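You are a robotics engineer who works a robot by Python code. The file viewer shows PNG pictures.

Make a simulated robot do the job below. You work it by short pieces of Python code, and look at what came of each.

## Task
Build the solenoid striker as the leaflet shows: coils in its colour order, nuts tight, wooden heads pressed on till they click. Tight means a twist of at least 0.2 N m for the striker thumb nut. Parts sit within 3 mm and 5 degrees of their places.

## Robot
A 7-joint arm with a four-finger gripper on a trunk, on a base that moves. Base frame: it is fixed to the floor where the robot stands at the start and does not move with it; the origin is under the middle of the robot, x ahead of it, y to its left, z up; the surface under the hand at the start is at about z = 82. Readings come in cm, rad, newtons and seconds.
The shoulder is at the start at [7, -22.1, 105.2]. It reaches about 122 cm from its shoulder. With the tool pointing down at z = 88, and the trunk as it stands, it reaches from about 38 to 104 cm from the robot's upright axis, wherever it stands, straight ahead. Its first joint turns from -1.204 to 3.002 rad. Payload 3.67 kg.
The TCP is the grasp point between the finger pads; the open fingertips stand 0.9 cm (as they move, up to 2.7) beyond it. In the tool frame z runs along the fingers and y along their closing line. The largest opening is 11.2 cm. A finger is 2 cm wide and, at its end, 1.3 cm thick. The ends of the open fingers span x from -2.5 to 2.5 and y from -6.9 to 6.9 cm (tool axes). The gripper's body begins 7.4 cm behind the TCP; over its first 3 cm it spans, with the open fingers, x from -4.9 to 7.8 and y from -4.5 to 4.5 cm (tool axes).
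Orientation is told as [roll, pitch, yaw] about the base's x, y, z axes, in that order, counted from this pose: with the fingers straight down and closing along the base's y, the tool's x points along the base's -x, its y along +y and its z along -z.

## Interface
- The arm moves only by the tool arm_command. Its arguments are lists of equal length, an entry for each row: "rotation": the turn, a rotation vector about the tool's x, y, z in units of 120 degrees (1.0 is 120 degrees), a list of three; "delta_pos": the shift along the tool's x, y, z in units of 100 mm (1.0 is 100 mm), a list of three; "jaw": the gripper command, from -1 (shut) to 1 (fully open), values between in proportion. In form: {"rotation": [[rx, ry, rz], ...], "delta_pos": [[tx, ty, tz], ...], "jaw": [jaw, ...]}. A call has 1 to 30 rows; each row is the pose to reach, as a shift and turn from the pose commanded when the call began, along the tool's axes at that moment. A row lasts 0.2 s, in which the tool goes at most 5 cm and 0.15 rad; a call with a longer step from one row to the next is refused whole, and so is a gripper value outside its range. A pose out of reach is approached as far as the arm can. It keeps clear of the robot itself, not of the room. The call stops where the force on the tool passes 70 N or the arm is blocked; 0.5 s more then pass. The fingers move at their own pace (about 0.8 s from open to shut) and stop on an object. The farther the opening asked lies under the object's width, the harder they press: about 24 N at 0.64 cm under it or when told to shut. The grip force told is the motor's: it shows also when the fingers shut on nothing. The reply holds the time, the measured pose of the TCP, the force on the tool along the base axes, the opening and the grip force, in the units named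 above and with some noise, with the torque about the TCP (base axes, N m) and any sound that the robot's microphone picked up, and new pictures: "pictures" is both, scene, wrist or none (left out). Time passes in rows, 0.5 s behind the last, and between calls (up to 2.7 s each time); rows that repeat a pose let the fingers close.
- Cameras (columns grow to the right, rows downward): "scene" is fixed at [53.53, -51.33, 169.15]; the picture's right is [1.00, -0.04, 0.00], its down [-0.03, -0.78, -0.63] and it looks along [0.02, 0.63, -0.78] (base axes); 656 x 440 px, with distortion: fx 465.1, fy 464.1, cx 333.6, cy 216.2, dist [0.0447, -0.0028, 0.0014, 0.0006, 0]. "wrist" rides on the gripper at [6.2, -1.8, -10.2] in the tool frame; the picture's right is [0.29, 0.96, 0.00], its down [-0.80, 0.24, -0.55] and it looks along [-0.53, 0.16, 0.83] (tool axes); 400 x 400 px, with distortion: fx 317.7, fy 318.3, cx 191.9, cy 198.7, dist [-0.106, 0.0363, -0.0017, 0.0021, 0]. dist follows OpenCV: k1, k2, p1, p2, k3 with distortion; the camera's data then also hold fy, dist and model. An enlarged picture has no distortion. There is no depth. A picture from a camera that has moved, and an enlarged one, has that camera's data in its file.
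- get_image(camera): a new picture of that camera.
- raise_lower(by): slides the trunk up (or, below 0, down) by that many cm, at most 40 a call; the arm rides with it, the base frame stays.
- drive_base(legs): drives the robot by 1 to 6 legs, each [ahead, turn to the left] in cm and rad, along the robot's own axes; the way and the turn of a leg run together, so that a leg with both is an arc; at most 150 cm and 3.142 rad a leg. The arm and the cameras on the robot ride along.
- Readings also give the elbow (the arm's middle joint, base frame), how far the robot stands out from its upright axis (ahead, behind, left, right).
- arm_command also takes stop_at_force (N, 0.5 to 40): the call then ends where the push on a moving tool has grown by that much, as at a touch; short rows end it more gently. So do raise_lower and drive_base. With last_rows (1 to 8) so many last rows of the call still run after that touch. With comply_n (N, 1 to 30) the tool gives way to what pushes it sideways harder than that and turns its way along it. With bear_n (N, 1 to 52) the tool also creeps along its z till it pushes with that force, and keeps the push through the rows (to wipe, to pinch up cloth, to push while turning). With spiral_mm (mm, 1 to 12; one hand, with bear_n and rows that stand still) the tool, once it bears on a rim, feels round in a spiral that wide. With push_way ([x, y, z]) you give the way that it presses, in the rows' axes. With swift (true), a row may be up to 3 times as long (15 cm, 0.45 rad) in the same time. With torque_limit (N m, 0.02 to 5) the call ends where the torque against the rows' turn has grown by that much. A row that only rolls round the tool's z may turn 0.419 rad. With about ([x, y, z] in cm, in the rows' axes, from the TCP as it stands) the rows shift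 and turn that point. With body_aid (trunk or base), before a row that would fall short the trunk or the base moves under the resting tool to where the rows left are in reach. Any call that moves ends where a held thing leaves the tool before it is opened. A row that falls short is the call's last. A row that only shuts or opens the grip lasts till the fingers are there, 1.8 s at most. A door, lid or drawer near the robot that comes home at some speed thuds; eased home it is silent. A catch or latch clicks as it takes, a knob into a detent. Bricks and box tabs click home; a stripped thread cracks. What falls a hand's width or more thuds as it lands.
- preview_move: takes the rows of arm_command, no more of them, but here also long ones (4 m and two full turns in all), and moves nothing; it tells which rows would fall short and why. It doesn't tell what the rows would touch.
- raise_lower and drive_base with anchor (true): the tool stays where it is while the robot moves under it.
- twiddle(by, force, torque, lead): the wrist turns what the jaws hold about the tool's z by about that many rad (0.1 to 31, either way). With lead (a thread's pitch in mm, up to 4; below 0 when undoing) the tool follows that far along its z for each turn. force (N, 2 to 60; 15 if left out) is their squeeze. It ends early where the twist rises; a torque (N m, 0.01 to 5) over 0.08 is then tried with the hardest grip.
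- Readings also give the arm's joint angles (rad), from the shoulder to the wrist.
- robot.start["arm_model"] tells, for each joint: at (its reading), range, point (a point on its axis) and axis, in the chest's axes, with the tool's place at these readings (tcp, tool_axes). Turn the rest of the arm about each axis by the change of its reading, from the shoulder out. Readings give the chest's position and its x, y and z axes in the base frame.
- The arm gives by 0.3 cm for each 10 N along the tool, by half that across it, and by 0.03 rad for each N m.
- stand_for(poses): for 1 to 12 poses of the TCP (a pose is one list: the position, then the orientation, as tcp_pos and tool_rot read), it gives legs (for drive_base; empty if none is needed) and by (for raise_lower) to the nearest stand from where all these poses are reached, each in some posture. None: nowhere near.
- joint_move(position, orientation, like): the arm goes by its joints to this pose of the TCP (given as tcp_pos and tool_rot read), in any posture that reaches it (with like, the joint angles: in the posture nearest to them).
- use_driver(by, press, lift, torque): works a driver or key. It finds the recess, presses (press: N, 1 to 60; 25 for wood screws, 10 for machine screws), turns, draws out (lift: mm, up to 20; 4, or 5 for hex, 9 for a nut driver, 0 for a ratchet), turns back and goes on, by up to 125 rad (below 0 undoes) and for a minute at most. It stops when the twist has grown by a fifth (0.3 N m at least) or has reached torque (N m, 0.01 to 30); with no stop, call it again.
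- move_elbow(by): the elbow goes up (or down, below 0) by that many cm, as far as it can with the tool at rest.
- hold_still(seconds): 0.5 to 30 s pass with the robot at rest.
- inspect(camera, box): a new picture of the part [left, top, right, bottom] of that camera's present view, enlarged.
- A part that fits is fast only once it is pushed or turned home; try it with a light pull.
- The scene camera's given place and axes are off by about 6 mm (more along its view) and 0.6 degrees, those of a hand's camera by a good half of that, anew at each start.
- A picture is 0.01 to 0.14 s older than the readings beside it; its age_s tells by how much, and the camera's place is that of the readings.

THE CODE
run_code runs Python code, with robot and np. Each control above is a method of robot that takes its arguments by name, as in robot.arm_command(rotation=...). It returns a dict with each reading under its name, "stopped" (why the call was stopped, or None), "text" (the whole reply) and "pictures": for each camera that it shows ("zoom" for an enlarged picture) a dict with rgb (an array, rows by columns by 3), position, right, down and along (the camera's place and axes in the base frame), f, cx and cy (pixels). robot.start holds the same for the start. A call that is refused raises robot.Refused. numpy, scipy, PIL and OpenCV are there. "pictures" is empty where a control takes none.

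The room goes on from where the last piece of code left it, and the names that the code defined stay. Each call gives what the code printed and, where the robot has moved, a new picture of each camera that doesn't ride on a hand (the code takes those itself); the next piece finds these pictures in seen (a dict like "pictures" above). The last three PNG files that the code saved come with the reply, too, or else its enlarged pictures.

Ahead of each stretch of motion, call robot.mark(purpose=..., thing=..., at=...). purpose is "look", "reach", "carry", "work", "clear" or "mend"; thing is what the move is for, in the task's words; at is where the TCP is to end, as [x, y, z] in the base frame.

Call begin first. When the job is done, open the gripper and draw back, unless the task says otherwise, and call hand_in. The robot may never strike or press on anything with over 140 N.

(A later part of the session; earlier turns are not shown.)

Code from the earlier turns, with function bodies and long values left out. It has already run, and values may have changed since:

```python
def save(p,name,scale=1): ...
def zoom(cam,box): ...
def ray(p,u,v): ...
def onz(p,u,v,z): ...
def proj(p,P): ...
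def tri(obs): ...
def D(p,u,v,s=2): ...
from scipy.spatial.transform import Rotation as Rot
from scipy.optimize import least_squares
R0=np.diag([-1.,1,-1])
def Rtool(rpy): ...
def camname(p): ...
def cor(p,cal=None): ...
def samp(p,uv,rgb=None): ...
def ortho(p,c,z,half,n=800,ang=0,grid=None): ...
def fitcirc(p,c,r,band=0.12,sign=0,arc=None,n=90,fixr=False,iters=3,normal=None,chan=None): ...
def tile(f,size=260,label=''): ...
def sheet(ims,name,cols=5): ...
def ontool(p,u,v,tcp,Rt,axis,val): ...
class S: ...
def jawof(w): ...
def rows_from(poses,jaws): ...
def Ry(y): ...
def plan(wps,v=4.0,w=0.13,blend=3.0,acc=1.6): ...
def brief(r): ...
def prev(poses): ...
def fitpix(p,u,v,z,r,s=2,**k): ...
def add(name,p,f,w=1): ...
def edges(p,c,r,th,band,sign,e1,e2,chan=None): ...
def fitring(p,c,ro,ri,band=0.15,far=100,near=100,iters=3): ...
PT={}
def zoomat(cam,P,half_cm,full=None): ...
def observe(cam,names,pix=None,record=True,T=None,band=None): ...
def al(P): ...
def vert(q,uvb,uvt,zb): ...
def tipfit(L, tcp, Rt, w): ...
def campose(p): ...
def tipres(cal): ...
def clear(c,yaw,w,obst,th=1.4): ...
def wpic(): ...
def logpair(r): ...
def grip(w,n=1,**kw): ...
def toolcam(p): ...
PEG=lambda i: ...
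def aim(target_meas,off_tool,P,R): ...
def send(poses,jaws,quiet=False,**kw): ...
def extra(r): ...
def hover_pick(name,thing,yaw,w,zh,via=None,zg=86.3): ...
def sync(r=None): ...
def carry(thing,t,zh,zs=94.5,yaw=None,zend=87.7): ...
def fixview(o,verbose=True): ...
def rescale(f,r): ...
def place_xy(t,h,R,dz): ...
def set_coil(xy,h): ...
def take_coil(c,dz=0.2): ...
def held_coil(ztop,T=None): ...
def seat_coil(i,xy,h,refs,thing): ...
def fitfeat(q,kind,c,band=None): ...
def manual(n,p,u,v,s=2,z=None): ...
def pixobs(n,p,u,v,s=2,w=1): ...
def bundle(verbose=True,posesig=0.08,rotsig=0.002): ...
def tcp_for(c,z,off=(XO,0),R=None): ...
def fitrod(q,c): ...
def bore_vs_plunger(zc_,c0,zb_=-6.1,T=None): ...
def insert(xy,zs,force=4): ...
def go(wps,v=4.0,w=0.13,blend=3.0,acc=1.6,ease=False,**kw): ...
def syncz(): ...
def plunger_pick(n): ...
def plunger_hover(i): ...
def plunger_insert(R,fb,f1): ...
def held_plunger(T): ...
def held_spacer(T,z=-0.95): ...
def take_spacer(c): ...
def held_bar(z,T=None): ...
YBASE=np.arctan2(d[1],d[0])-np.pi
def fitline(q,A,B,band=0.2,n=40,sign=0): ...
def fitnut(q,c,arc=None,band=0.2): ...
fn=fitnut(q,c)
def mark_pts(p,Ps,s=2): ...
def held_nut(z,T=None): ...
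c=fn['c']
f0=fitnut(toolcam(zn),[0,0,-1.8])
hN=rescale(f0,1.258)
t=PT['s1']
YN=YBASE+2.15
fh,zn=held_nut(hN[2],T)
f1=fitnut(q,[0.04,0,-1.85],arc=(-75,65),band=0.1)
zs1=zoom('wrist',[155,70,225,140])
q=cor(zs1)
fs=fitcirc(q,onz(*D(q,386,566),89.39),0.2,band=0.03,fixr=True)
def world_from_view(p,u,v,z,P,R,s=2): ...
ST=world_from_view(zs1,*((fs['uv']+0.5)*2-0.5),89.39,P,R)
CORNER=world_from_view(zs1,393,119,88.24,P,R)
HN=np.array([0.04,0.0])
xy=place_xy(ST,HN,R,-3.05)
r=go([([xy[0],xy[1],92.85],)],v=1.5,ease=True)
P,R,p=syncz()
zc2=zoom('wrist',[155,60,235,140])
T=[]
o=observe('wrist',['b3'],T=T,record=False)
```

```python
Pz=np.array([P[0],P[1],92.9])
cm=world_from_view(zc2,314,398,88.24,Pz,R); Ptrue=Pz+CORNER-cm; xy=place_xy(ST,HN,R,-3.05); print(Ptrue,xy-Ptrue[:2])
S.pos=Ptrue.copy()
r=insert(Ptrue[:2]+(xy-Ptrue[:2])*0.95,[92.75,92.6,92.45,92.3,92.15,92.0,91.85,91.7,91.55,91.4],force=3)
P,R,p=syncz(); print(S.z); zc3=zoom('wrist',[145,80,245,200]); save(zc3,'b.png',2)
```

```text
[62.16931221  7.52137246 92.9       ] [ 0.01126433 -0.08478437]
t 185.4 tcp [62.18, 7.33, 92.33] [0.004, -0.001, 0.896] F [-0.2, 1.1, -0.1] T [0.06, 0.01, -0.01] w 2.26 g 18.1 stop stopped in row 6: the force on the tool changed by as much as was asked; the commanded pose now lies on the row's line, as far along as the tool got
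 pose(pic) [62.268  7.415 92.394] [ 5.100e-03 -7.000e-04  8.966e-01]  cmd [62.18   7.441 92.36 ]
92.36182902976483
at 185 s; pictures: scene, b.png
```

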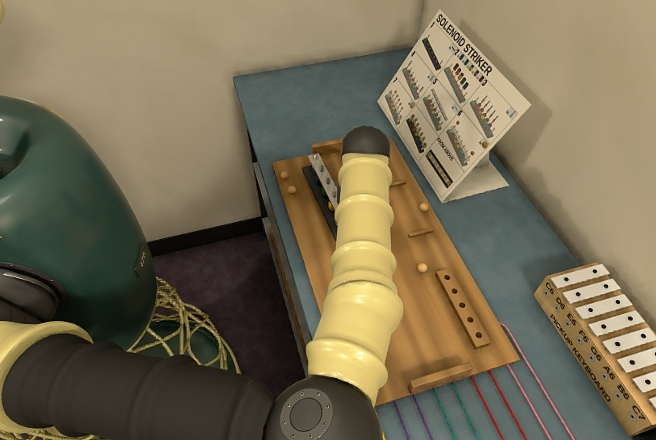

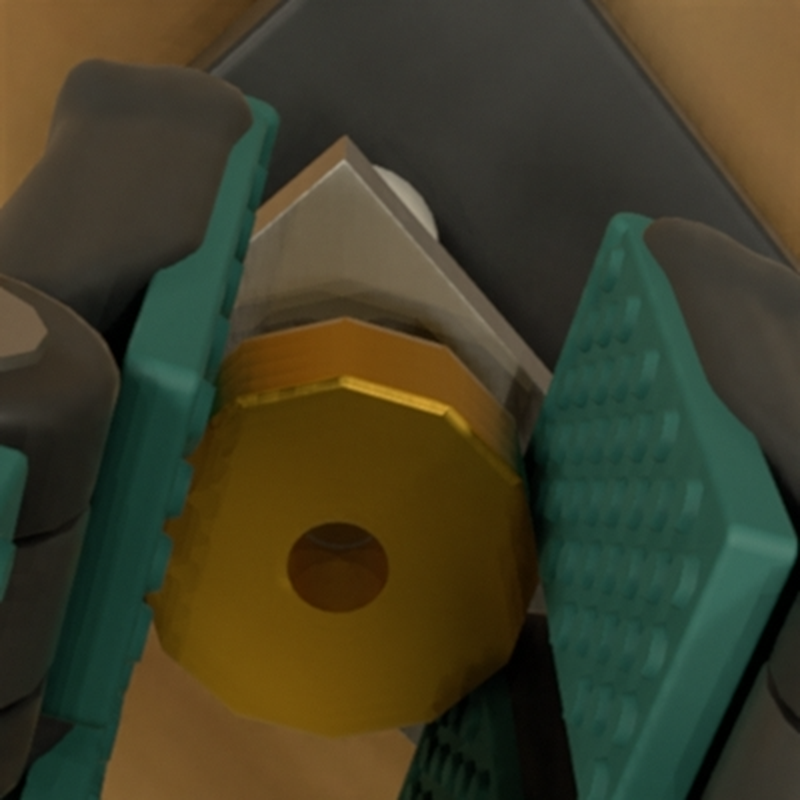

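```python
Pz=np.array([P[0],P[1],92.36]); cm=world_from_view(zc3,345,161,88.24,Pz,R); Ptrue=Pz+CORNER-cm; xy=place_xy(ST,HN,R,-3.05); print('off centre',xy-Ptrue[:2])
def roll(total,step=0.35,dz=0.0,jaw=None,**kw):
    n=int(np.ceil(abs(total)/step)); a=np.concatenate([[0.5],np.ones(n-1),[0.5]]); a=np.cumsum(a)/a.sum()*total
    r=robot.arm_command(rotation=[[0,0,x/np.radians(120)] for x in a],delta_pos=[[0,0,dz*x/total/10] for x in a],jaw=[S.jaw if jaw is None else jaw]*len(a),**kw)
    S.last=r; brief(r); extra(r); print(r['joint angles'])
    yaw=r['tool_rot'][2]; S.R=Ry(yaw); S.pos=np.array(r['tcp_pos']); return r
robot.mark(purpose='work',thing='thumb nut',at=[ST[0],ST[1],91.3])
assert np.linalg.norm(xy-Ptrue[:2])<0.12
r=roll(5.3,bear_n=4,torque_limit=0.12)
P,R,p=syncz(); print(S.z); save(p,'a.png',2); save(zoom('wrist',[135,100,235,220]),'b.png',2)
```

```text
off centre [-0.00480783 -0.03412579]
t 189.9 tcp [62.3, 7.47, 91.57] [-0.003, -0.003, 1.886] F [-1.0, 0.9, 3.3] T [0.03, -0.02, 0.06] w 2.26 g 18.6 stop None
[2.482, 0.054, 0.688, 1.929, 2.515, 0.798, 2.276]
 pose(pic) [62.261  7.425 91.623] [-3.5000e-03 -1.4000e-03  1.8856e+00]  cmd [62.3   7.47 91.57]
91.59630184987275
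at 190 s; pictures: scene, a.png, b.png
```

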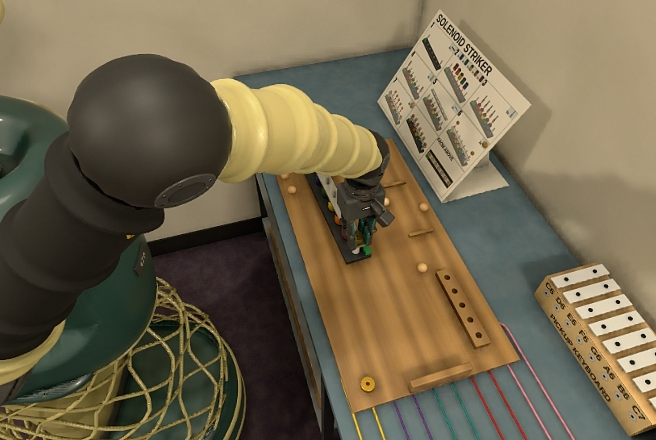

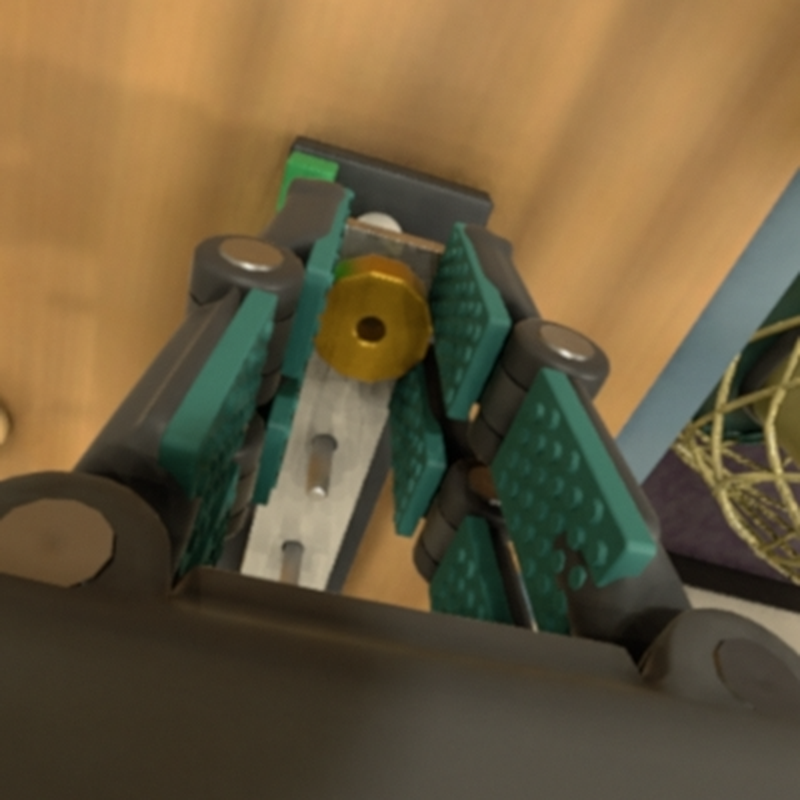

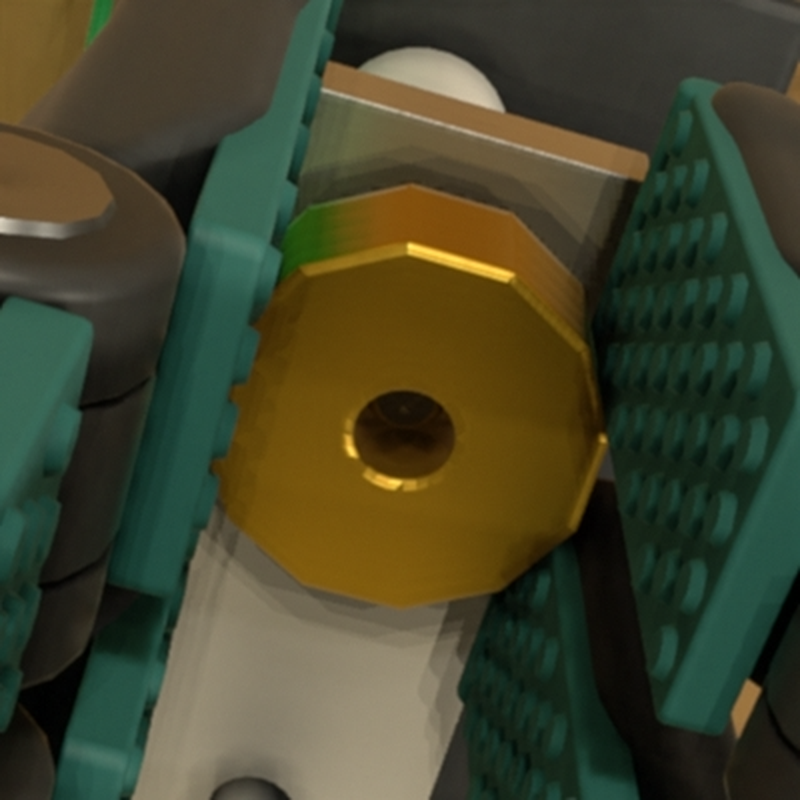

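```python
save(zoom('scene',[320,205,400,275]),'a.png',2)
r=robot.twiddle(by=28,force=15,torque=0.3,lead=1.0); S.last=r; print(r['text'])
P,R,p=syncz(); save(p,'b.png',2); save(zoom('scene',[320,205,400,275]),'c.png',2)
```

```text
clock: 250.1
tcp_pos: [62.25, 7.43, 91.19]
tool_rot: [0.002, -0.009, 1.343]
ft_force: [0.4, -0.5, -0.1]
mean force: [-0.44, -0.37, -0.47]
torque: [0.02, 0.02, 0.0]
width: 3.47
gripper_force: 0.0
joint angles: [2.477, 0.056, 0.688, 1.929, 2.515, 0.794, 2.815]
elbow: [41.39, -22.67, 144.75]
trunk travel left (down, up): [-50.3, 33.7]
robot x, y, heading: [0.03, 0.23, 0.002]
stands out: [68.9, 28.0, 30.0, 31.6]
chest position: [-0.07, -0.19, 105.45]
chest axes: [[1.0, 0.0, -0.0002], [0.0, 1.0, 0.0003], [0.0002, -0.0003, 1.0]]
fingers rolled: 19.373
strokes: 7
 pose(pic) [62.218  7.606 91.369] [ 0.0019 -0.0089  1.3452]  cmd [62.261  7.425 91.623]
at 250 s; pictures: scene, a.png, b.png, c.png
```

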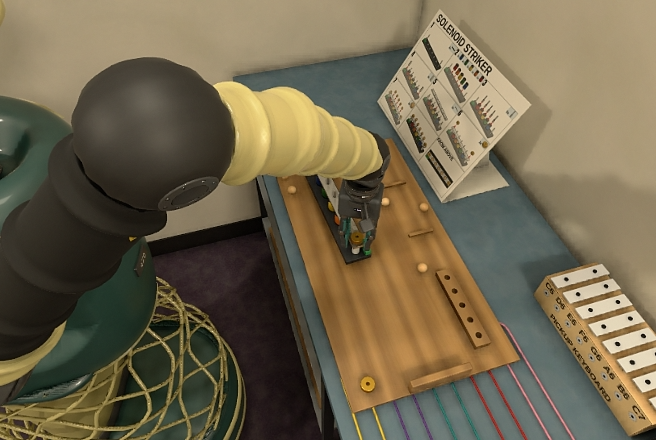

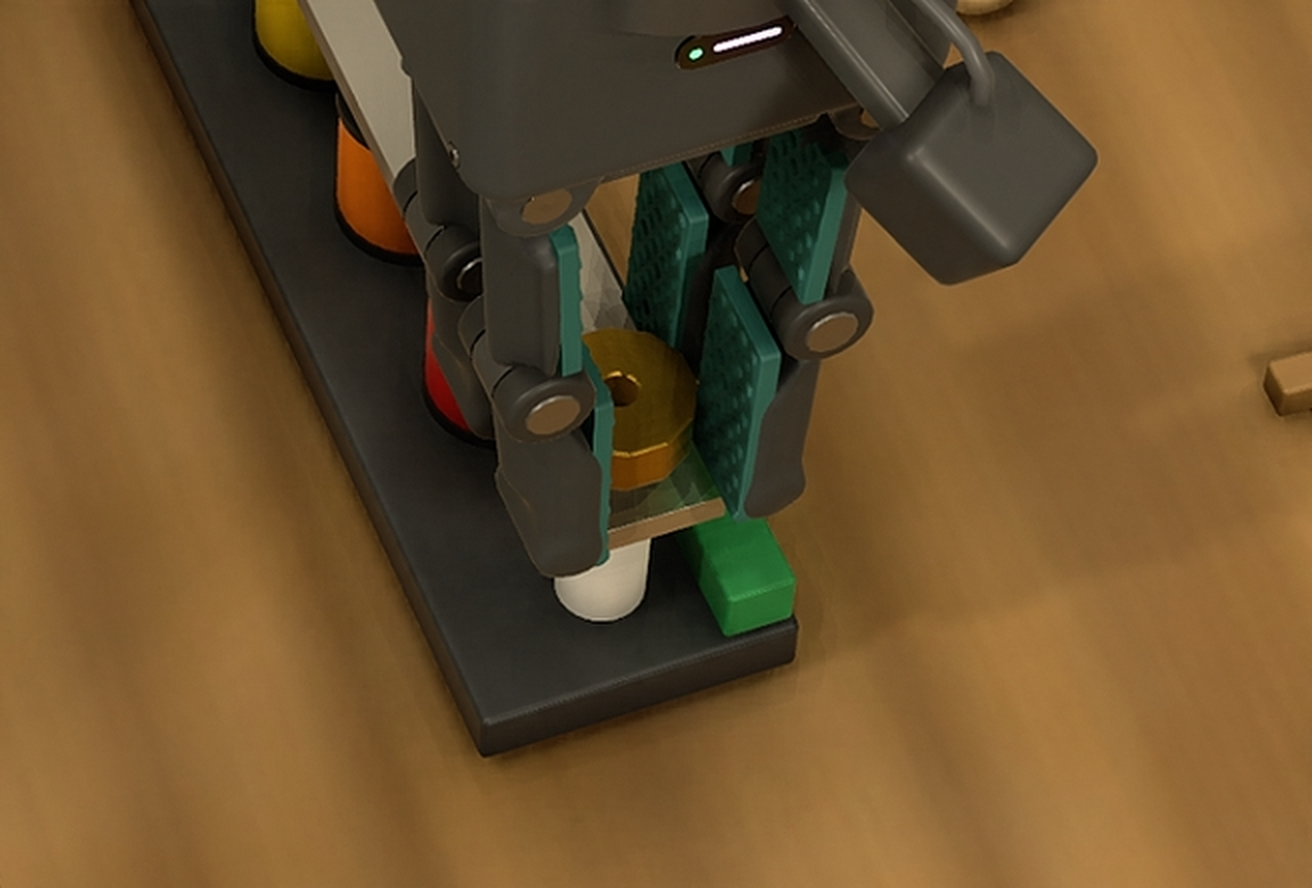

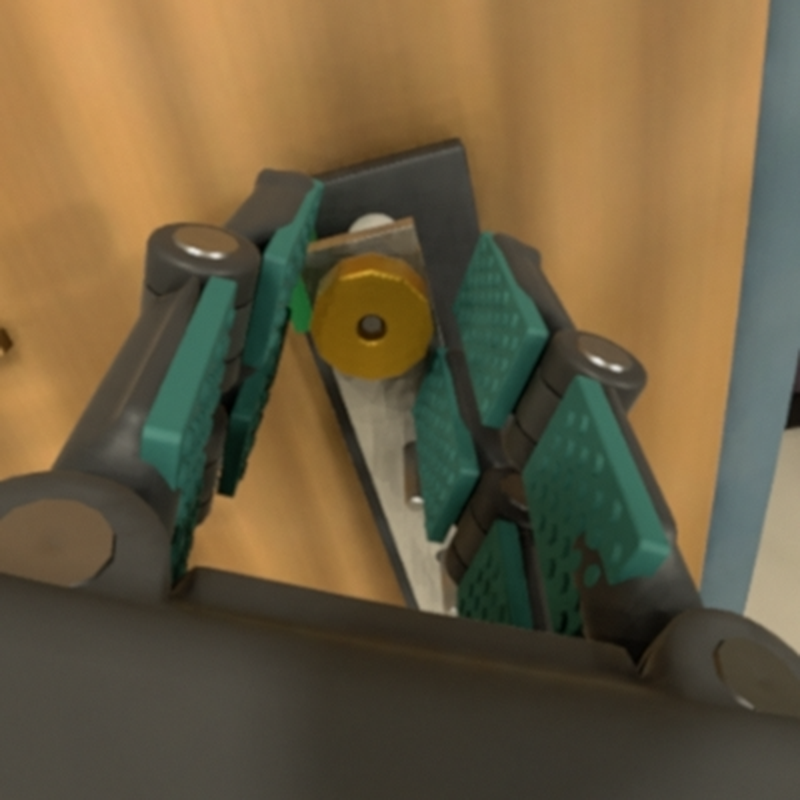

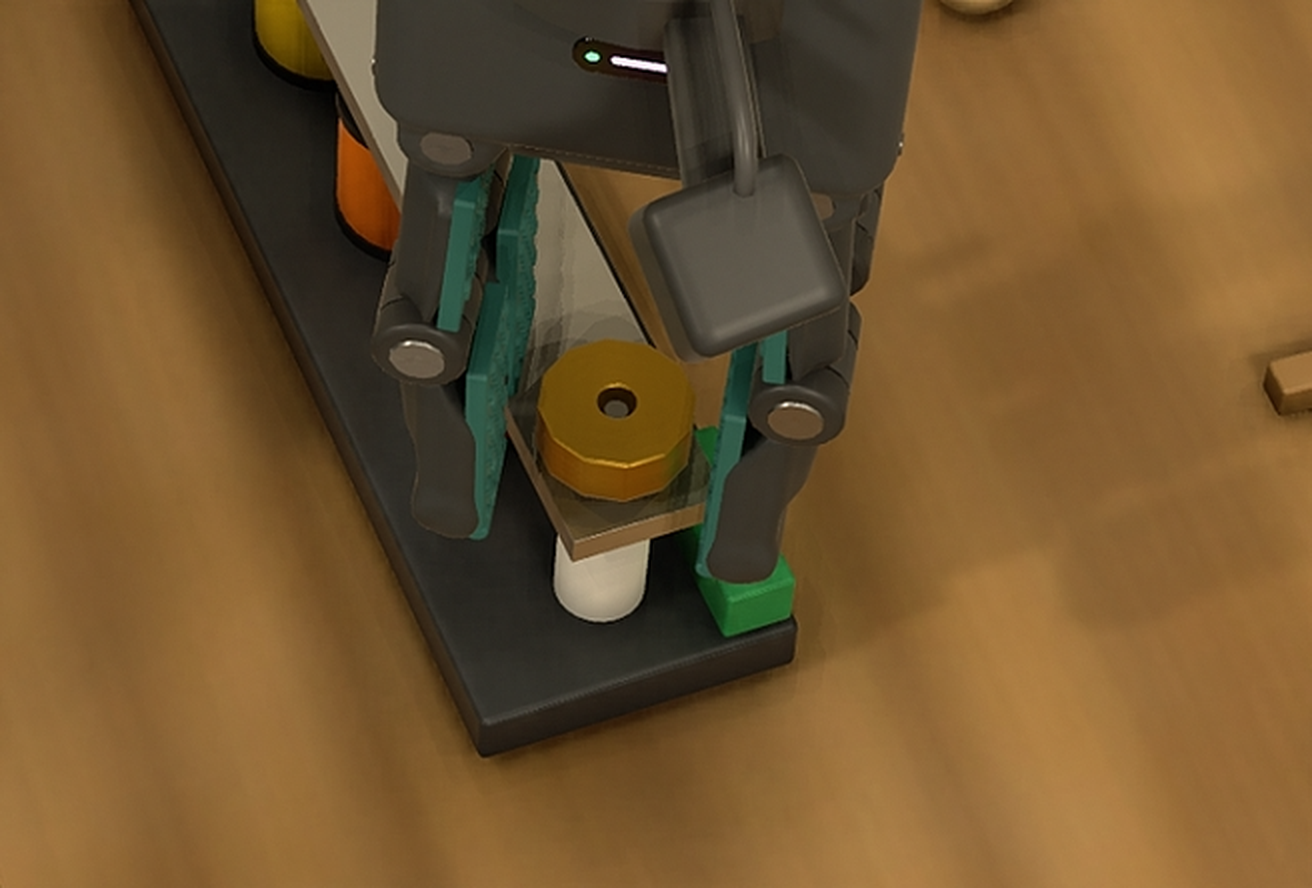

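```python
print(r['stopped'],[k for k in r])
r=robot.twiddle(by=12,force=15,torque=0.3,lead=1.0); S.last=r; print(r['text'],r['stopped'])
P,R,p=syncz(); save(p,'b.png',2); save(zoom('scene',[320,205,400,275]),'c.png',2)
```

```text
None ['stopped', 'text', 'clock', 'tcp_pos', 'tool_rot', 'ft_force', 'mean force', 'torque', 'width', 'gripper_force', 'joint angles', 'elbow', 'trunk travel left (down, up)', 'robot x, y, heading', 'stands out', 'chest position', 'chest axes', 'fingers rolled', 'strokes', 'pictures']
clock: 270.9
tcp_pos: [62.21, 7.33, 91.3]
tool_rot: [-0.003, -0.013, 2.486]
ft_force: [0.5, 0.4, -0.6]
mean force: [-0.02, -0.03, 0.17]
torque: [-0.01, -0.01, 0.01]
width: 3.49
gripper_force: 0.1
joint angles: [2.304, 0.223, 0.895, 1.925, 2.215, 0.979, 1.899]
elbow: [46.64, -30.72, 138.33]
trunk travel left (down, up): [-50.3, 33.7]
robot x, y, heading: [0.03, 0.23, 0.002]
stands out: [70.7, 28.0, 30.0, 39.4]
chest position: [-0.07, -0.19, 105.45]
chest axes: [[1.0, 0.0, -0.0002], [0.0, 1.0, 0.0002], [0.0002, -0.0002, 1.0]]
fingers rolled: 2.478
strokes: 3
stopped: the twist at the wrist rose to the torque asked for the twist at the wrist rose to the torque asked for
 pose(pic) [62.242  7.512 91.378] [-2.200e-03 -9.900e-03  2.486e+00]  cmd [62.218  7.606 91.369]
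at 271 s; pictures: scene, b.png, c.png
```

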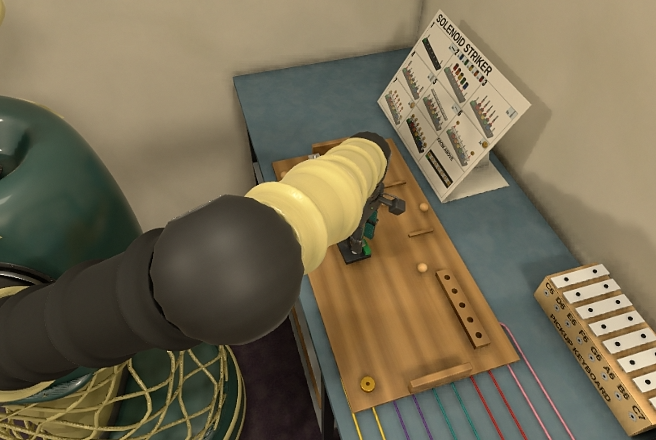

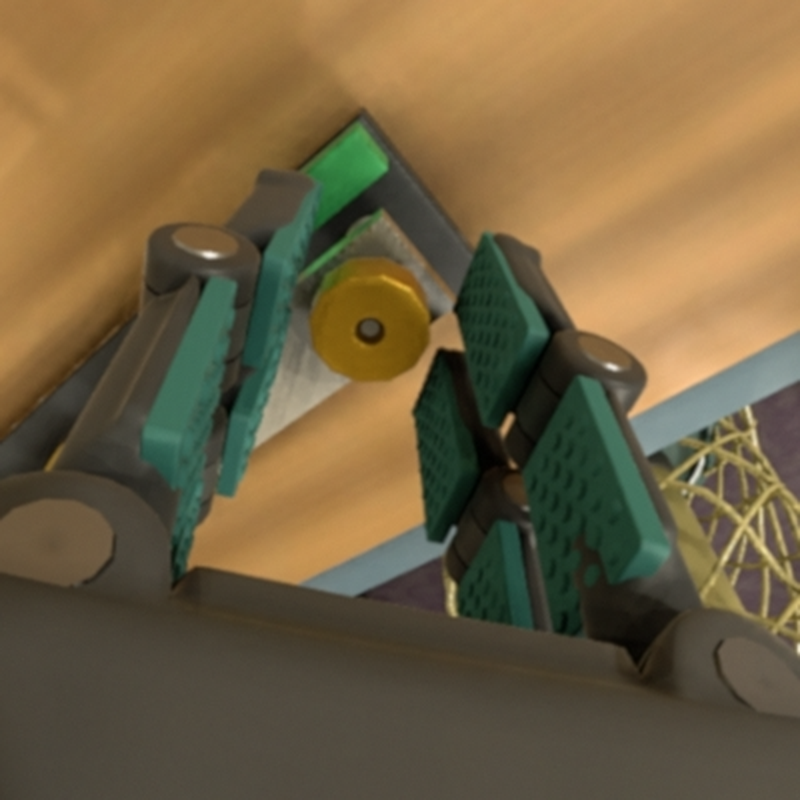

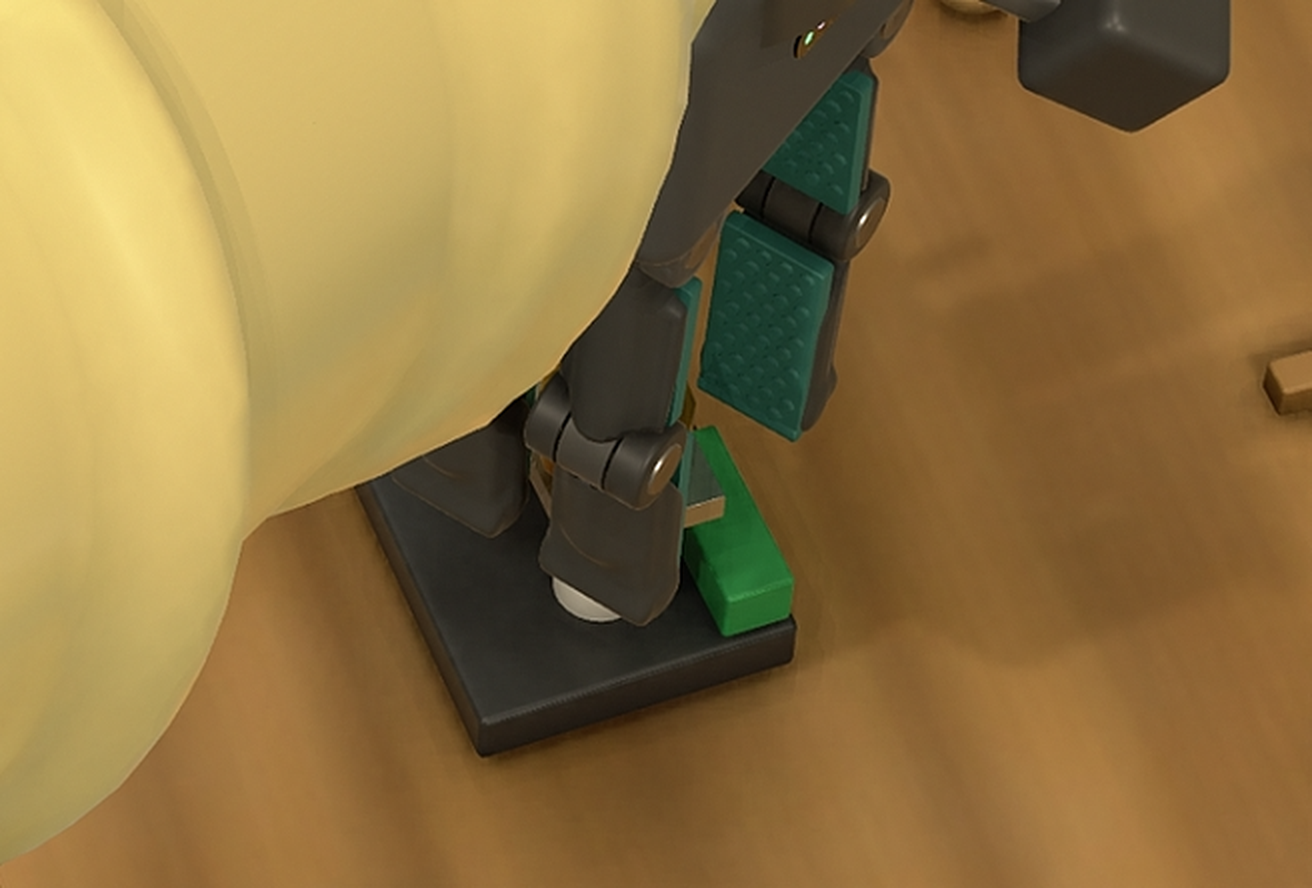

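```python
def resetR():
    P,R,p=syncz(); Rm=Rtool(S.last['tool_rot']); S.R=R@Rot.from_rotvec(0.5*Rot.from_matrix(R.T@Rm).as_rotvec()).as_matrix(); S.pos=(P+np.array(S.last['tcp_pos']))/2; S.jaw=jawof(S.last['width'])
resetR()
snb=zoom('scene',[335,340,445,414]); q=cor(snb); fb_=fitnut(q,onz(*D(q,392,524),84.02)); print(fb_['c'],fb_['r'],fb_['ang'],fb_['inl'])
YP=np.radians(min((fb_['ang']+30*k for k in range(-12,0)),key=lambda a:abs(a+135))); print(np.degrees(YP))
c=fb_['c']; PT['nutB']=c
robot.mark(purpose='clear',thing='thumb nut',at=[S.pos[0],S.pos[1],96])
robot.mark(purpose='reach',thing='thumb nut',at=[c[0],c[1],85.8])
r=go([([S.pos[0],S.pos[1],96.5],Ry(S.last['tool_rot'][2])),([c[0],c[1],93.5],YP,jawof(3.9)),([c[0],c[1],88.5],)],blend=2.5,w=0.145,ease=True)
print(r['joint angles'])
P,R,p=syncz(); save(p,'a.png',2)
zn=zoom('wrist',[145,100,230,185]); q=cor(zn); fn=fitnut(q,[c[0],c[1],84.02+P[2]-S.z],band=0.35); fn=fitnut(q,fn['c']); print(fn['c'],fn['r'],fn['ang'],fn['inl']); sheet([tile(fn,400)],'b.png',1)
sv=zoom('scene',[285,140,395,280]); save(sv,'c.png',2)
```

```text
pose(pic) [62.242  7.512 91.378] [-2.200e-03 -9.900e-03  2.486e+00]  cmd [62.242  7.512 91.378]
[ 62.28279251 -21.5906288   84.02      ] 1.2392896940938705 13.078790220606493 0.9375
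-136.9212097793935
t 274.6 tcp [62.34, -21.68, 88.49] [0.0, -0.004, -2.385] F [-0.5, 0.3, -0.3] T [-0.03, -0.01, 0.02] w 3.85 g 0.0 stop None
[2.232, 0.853, 0.874, 2.114, 1.861, 1.229, 0.305]
 pose(pic) [ 62.233 -21.534  88.483] [-1.500e-03 -9.000e-04 -2.386e+00]  cmd [ 62.283 -21.591  88.5  ]
[ 62.25285405 -21.68016989  84.01664602] 1.270376683822594 13.243266603689804 0.65
at 275 s; pictures: scene, a.png, b.png, c.png
```

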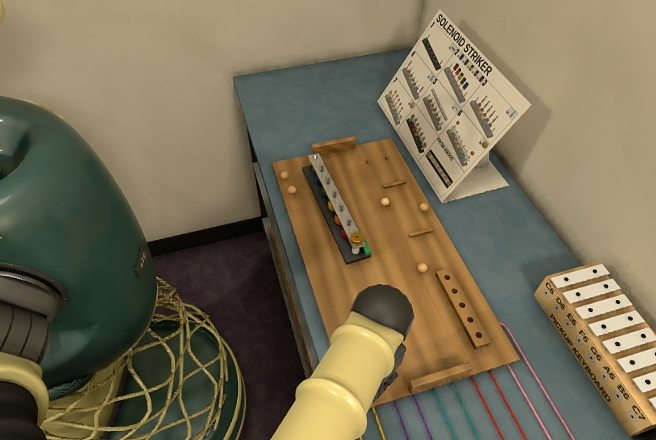

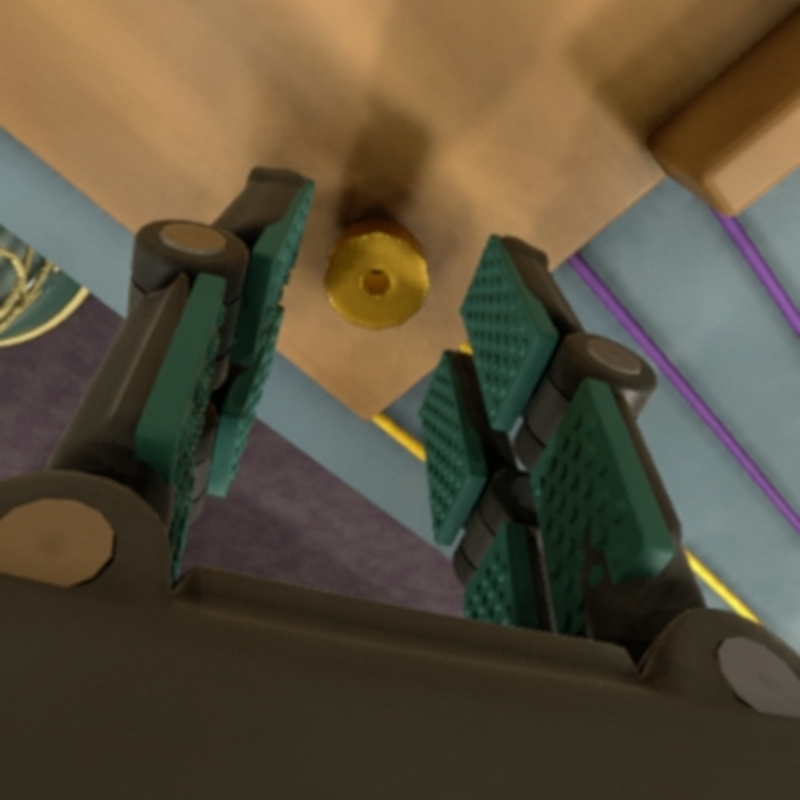

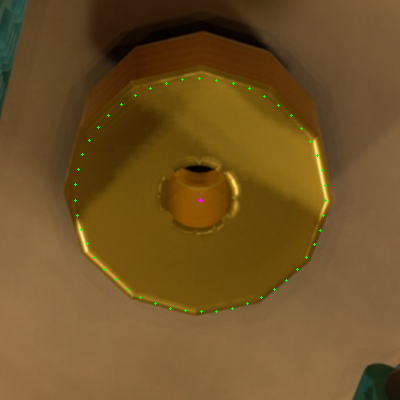

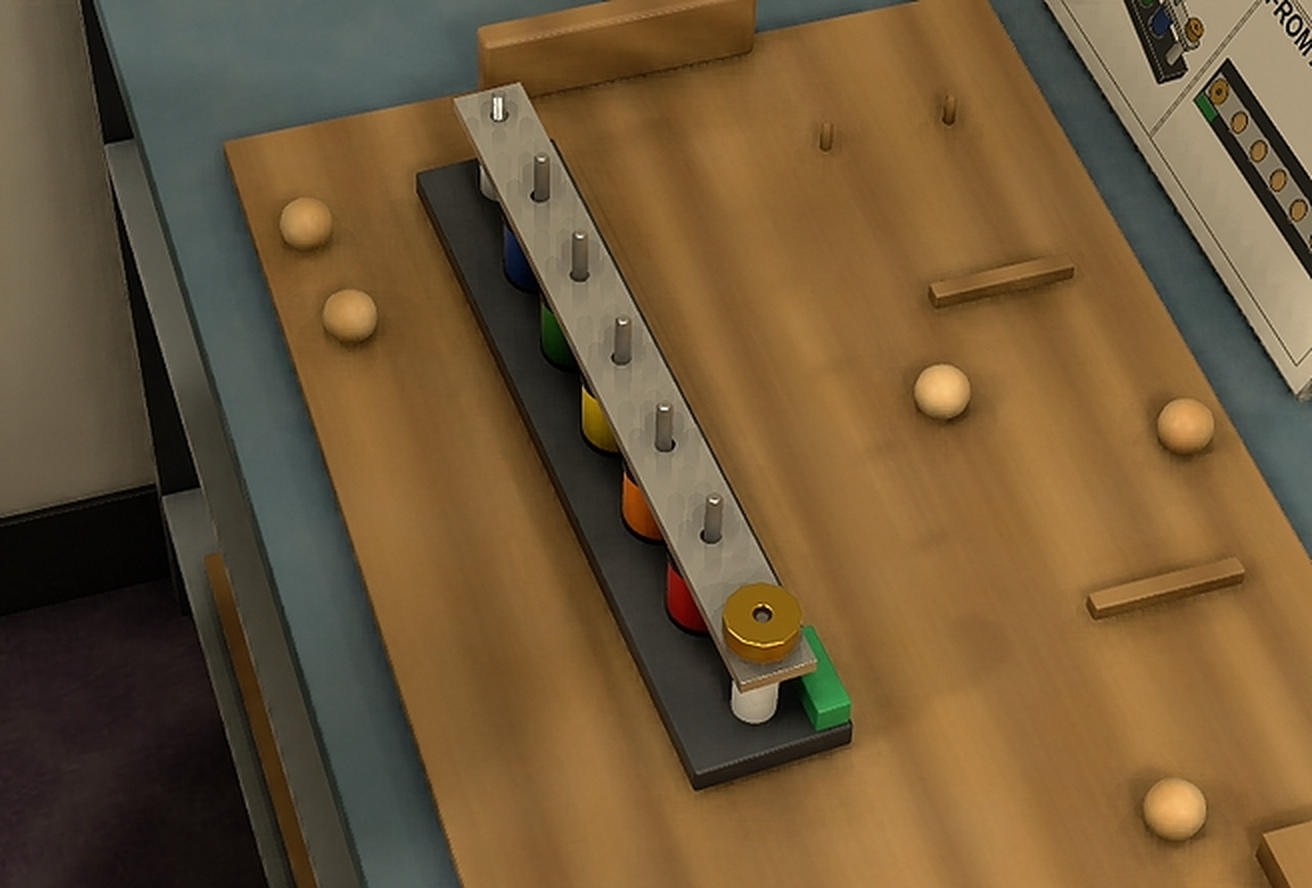

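```python
c=fn['c']
r=go([([c[0],c[1],c[2]+3.6],),([c[0],c[1],c[2]+1.8],)],v=0.8,blend=0.3,stop_at_force=4); assert not r['stopped']
P,R,p=syncz(); zn=zoom('wrist',[140,115,235,210]); f0=fitnut(toolcam(zn),[0,0,-1.8]); hN=rescale(f0,1.262); print('before closing',f0['c'],f0['r'],hN,f0['inl'],S.z)
hN=np.array([0,0,(hN[2]+84.02-S.z)/2])
r=grip(1.7); P,R,p=syncz(); T=[]; fh,zn=held_nut(hN[2],T); save(zn,'a.png',2)
assert 2.0<r['width']<2.7
t=PT['s2']
robot.mark(purpose='carry',thing='thumb nut',at=[t[0],t[1],91.7])
r=go([([S.pos[0],S.pos[1],97.5],),([t[0],t[1],98],YBASE),([t[0],t[1],96.8],)],blend=4,w=0.145,ease=True)
print(r['joint angles'],[l for l in r['text'].split('\n') if 'allow' in l])
P,R,p=syncz(); fh,zn=held_nut(hN[2],T)
o=observe('wrist',['b4','b5'],record=False); P,R=fixview(o)
zs1=zoom('wrist',[155,70,225,140]); q=toolcam(zs1); cs=R0@R.T@(PT['s2']-P); fs=fitcirc(q,cs,0.2,band=0.04,fixr=True); print(cs,fs['c'],fs['inl']); T.append(tile(fs,400)); sheet(T,'b.png',3); save(p,'c.png',2)
```

```text
t 276.0 tcp [62.33, -21.84, 85.8] [-0.003, -0.004, -2.387] F [-0.1, -0.2, 0.3] T [-0.03, -0.01, 0.0] w 3.85 g 0.1 stop None
 pose(pic) [ 62.344 -21.735  85.755] [-1.5000e-03  3.0000e-04 -2.3857e+00]  cmd [ 62.253 -21.68   85.817]
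before closing [ 0.07670065 -0.03257819 -1.8       ] 1.2551395414497395 [ 0.11151103 -0.02428032 -1.86792854] 0.625 85.7775883673314
t 276.9 tcp [62.36, -21.82, 85.86] [-0.003, -0.002, -2.387] F [0.1, 0.8, 0.9] T [0.02, 0.01, 0.0] w 2.33 g 19.2 stop None
   >> mean force: [-0.08, -0.09, 0.54]
 pose(pic) [ 62.35  -21.718  85.788] [-1.1000e-03  0.0000e+00 -2.3866e+00]  cmd [ 62.344 -21.735  85.755]
nut hole [ 0.129  0.026 -1.813] 0.86
t 281.4 tcp [53.71, 33.14, 96.76] [-0.008, 0.0, -1.244] F [-0.8, -0.4, -0.9] T [0.02, 0.0, 0.0] w 2.33 g 18.8 stop None
[2.075, -0.093, 1.36, 1.642, 2.077, 1.309, -0.286] ["joints allow a turn about the tool's z of: [2.443, -2.793]"]
 pose(pic) [53.467 33.073 96.691] [-0.0054  0.0016 -1.2435]  cmd [53.64  33.051 96.8  ]
nut hole [ 0.078  0.002 -1.813] 1.0
b4 wrist [47.63 26.76 83.67] 1.072 0 0.005 0.97
b5 wrist [45.8  31.79 83.7 ] 1.065 0 0.005 1.0
 view fix [ 0.029 -0.111  0.02 ] [-0.001  -0.0002 -0.0001] res [-0.5  0.5  1.2  0.5 -0.2 -0.3]
[-0.03332706  0.20479368 -7.32111487] [-0.03985975  0.21473522 -7.32111487] 0.9550561797752809
at 281 s; pictures: scene, a.png, b.png, c.png
```

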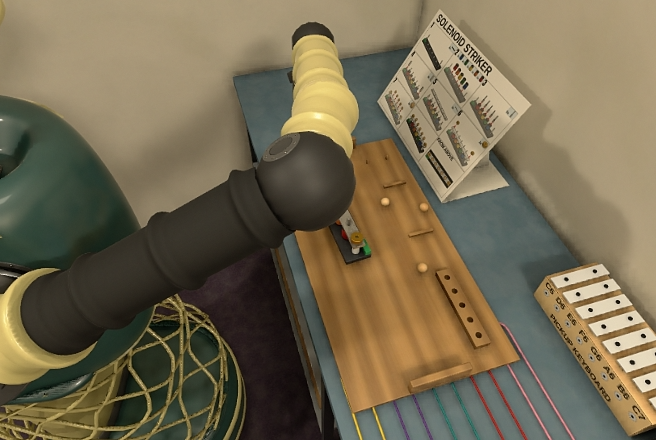

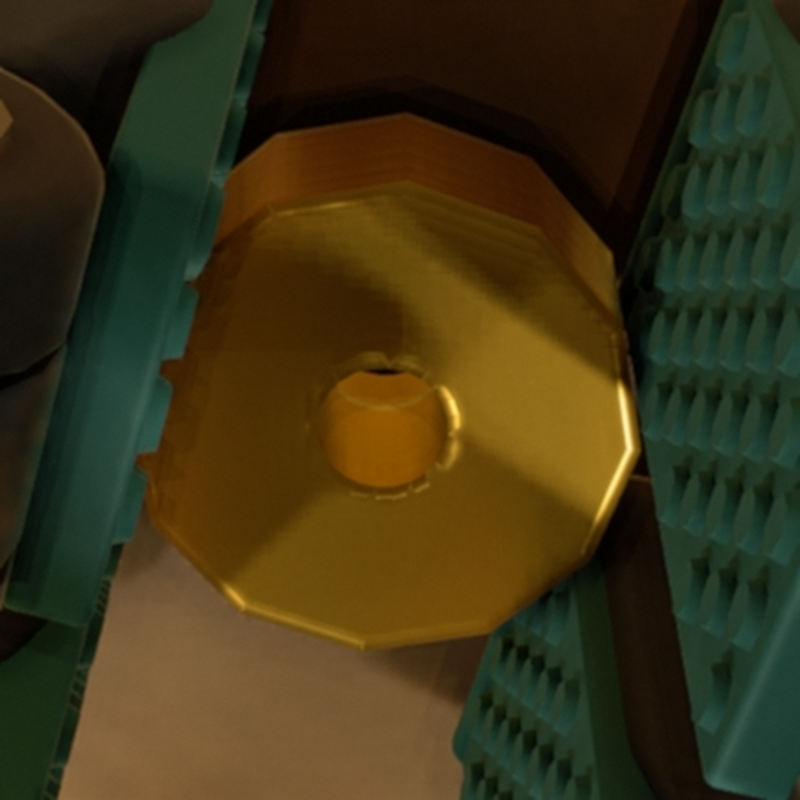

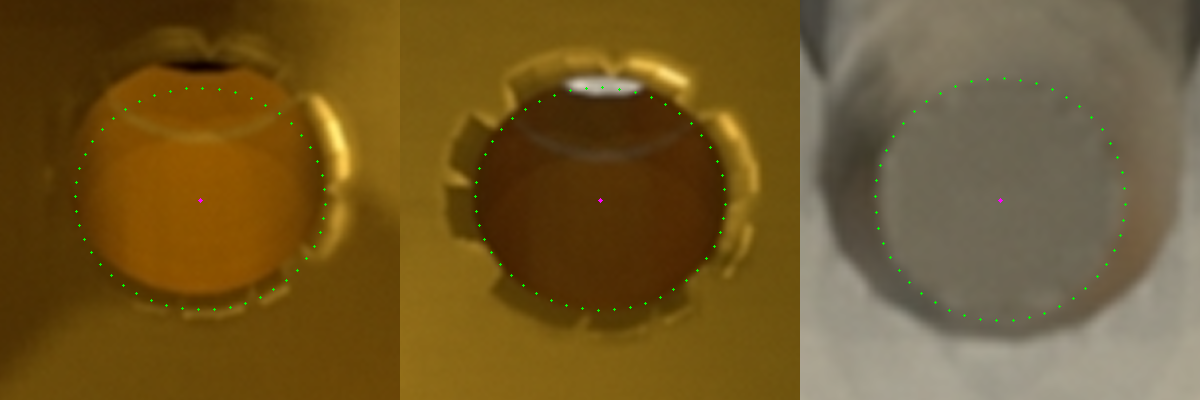

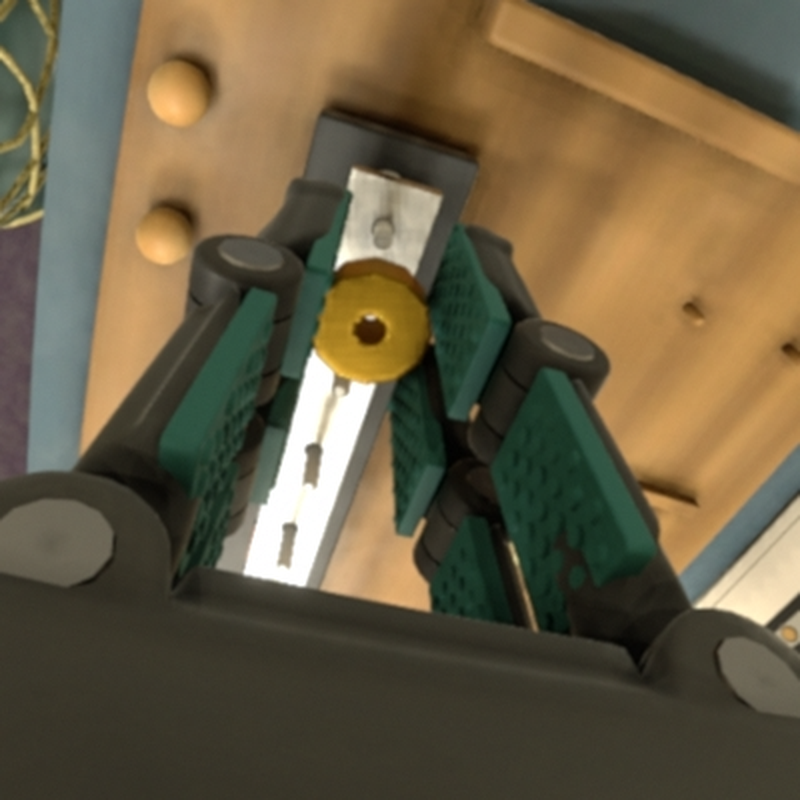

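```python
zn=zoom('wrist',[148,122,224,198]); save(zn,'a.png',2.5)
```

```text
at 281 s; pictures: a.png
```

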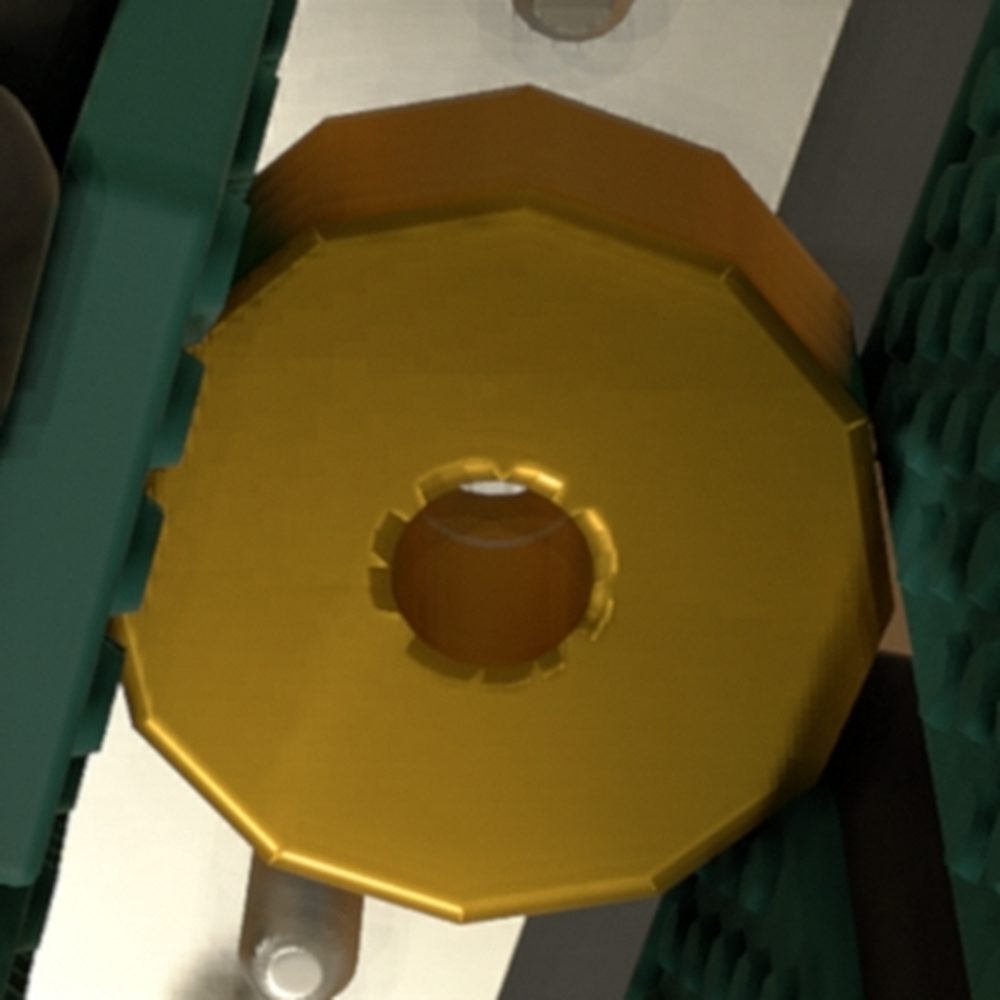

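```python
def prism(q,top,bot,s):
    def f(x,det=False):
        Rm=Rot.from_rotvec([x[3],x[4],0]).as_matrix(); res=[]
        for L,dz in((top,0),(bot,-1.12)):
            for k,(u,v) in L.items():
                a=x[5]-k*np.pi/6; Pq=x[:3]+Rm@np.array([1.3*np.cos(a),1.3*np.sin(a),dz]); res+=list(proj(q,Pq)[0]-np.array(D(q,u,v,s)[1:]))
        return np.array(res)
    r_=least_squares(f,[0,0,-1.85,0,0,np.radians(165)]); x=r_.x
    print('centre',x[:3].round(3),'tilt deg',np.degrees(x[3:5]).round(1),'ang',np.degrees(x[5]).round(1),'rms',np.sqrt((r_.fun**2).mean()).round(2)); return x
x2=prism(toolcam(zn),{0:(527,190),1:(735,260),2:(868,420),3:(893,612),4:(820,780),5:(660,897),6:(464,923),7:(272,866),8:(135,724),11:(312,228)},{0:(529,85),1:(723,153),2:(851,307),11:(326,118)},2.5)
zn1=zoom('wrist',[140,115,235,210])
x1=prism(toolcam(zn1),{0:(391,180),1:(526,219),2:(617,313),3:(637,430),4:(596,541),5:(502,615),6:(379,639),7:(256,609),8:(165,524),11:(259,214)},{0:(394,102),1:(525,141),2:(611,231),11:(267,129)},2)
```

```text
centre [-0.175 -0.051 -1.338] tilt deg [ 1.1 -4.4] ang 191.5 rms 1.47
centre [-0.153 -0.041 -1.449] tilt deg [ 0.7 -1.1] ang 194.6 rms 1.29
at 281 s; pictures: 532_zoom.png
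```

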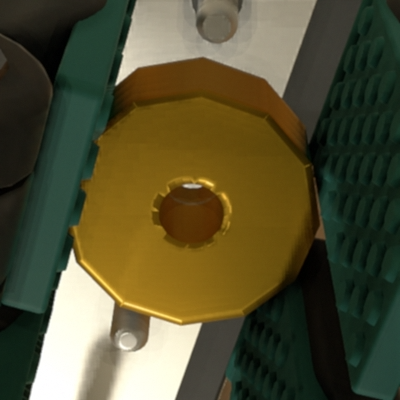

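```python
ST=P+R@R0@fs['c']; print(ST)
Rm=Rtool(S.last['tool_rot']); S.R=R@Rot.from_rotvec(0.5*Rot.from_matrix(R.T@Rm).as_rotvec()).as_matrix()
Q=Rot.from_rotvec([0,np.radians(3.3),0]).as_matrix(); Rd=Ry(YBASE)@R0@Q@R0; BN=np.array([0.115,0.0,-2.93])
g=ST+[0,0,0.45]-Rd@R0@BN
r=go([(g,Rd)],v=1.5,ease=True)
P,R,p=syncz(); o=observe('wrist',['b4','b5'],record=False); P,R=fixview(o)
print('nut bottom',(P+R@R0@BN).round(3),ST,'axis',(R@R0@Q.T@[0,0,1]).round(4)); save(p,'a.png',2)
```

```text
[53.64777034 33.06001788 89.38911616]
t 282.7 tcp [53.89, 33.06, 92.89] [0.002, 0.054, -1.249] F [-0.2, 0.3, 0.1] T [0.01, 0.0, -0.01] w 2.33 g 18.7 stop None
 pose(pic) [53.677 33.003 92.732] [ 0.0038  0.0548 -1.2501]  cmd [53.665 33.009 92.771]
b4 wrist [47.64 26.69 83.7 ] 1.069 0 0.005 0.99
b5 wrist [45.82 31.7  83.72] 1.066 0 0.005 0.99
 view fix [ 0.017 -0.03   0.016] [-0.0005 -0.0001 -0.0001] res [-0.3  0.7  0.8  0.4 -0.6  0. ]
nut bottom [53.69  33.019 89.816] [53.64777034 33.06001788 89.38911616] axis [-0.0046  0.002   1.    ]
at 283 s; pictures: scene, a.png
```

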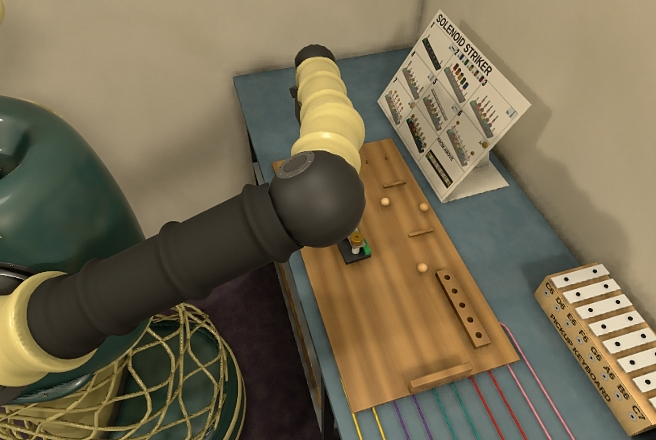

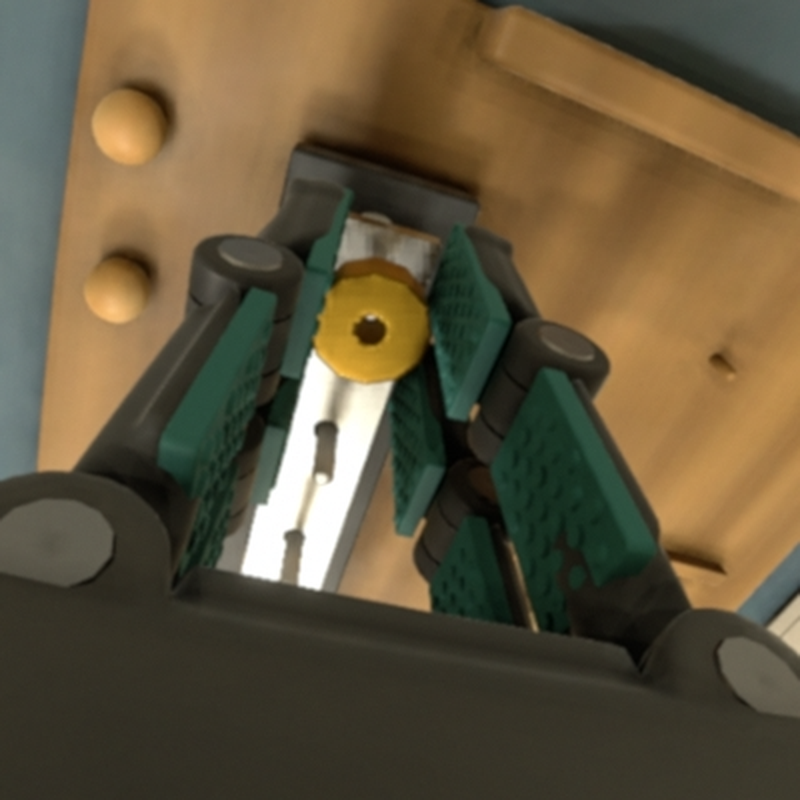

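```python
nb=P+R@R0@BN; xy=P[:2]+(ST-nb)[:2]*0.95; z=P[2]
r=insert(xy,[z-k for k in (0.1,0.25,0.4,0.55,0.7,0.85,1.0,1.15,1.3,1.45,1.6)],force=3)
P,R,p=syncz(); o=observe('wrist',['b4','b5'],record=False); P,R=fixview(o)
print('nut bottom',(P+R@R0@BN).round(3),ST); save(zoom('wrist',[135,100,235,220]),'a.png',2)
```

```text
t 284.1 tcp [53.62, 33.24, 92.34] [0.002, 0.054, -1.249] F [0.2, 0.1, 0.4] T [-0.01, -0.02, 0.02] w 2.33 g 19.4 stop stopped in row 5: the force on the tool changed by as much as was asked; the commanded pose now lies on the row's line, as far along as the tool got
 pose(pic) [53.604 33.134 92.457] [ 0.002  0.055 -1.249]  cmd [53.653 33.013 92.4  ]
b4 wrist [47.62 26.67 83.71] 1.073 0 0.004 1.0
b5 wrist [45.78 31.7  83.73] 1.07 0 0.005 0.98
 view fix [ 0.037 -0.046 -0.043] [-0.0005 -0.0005 -0.0004] res [-0.5  0.4  1.   0.6 -0.3  0.3]
nut bottom [53.633 33.132 89.482] [53.64777034 33.06001788 89.38911616]
at 284 s; pictures: scene, a.png
```

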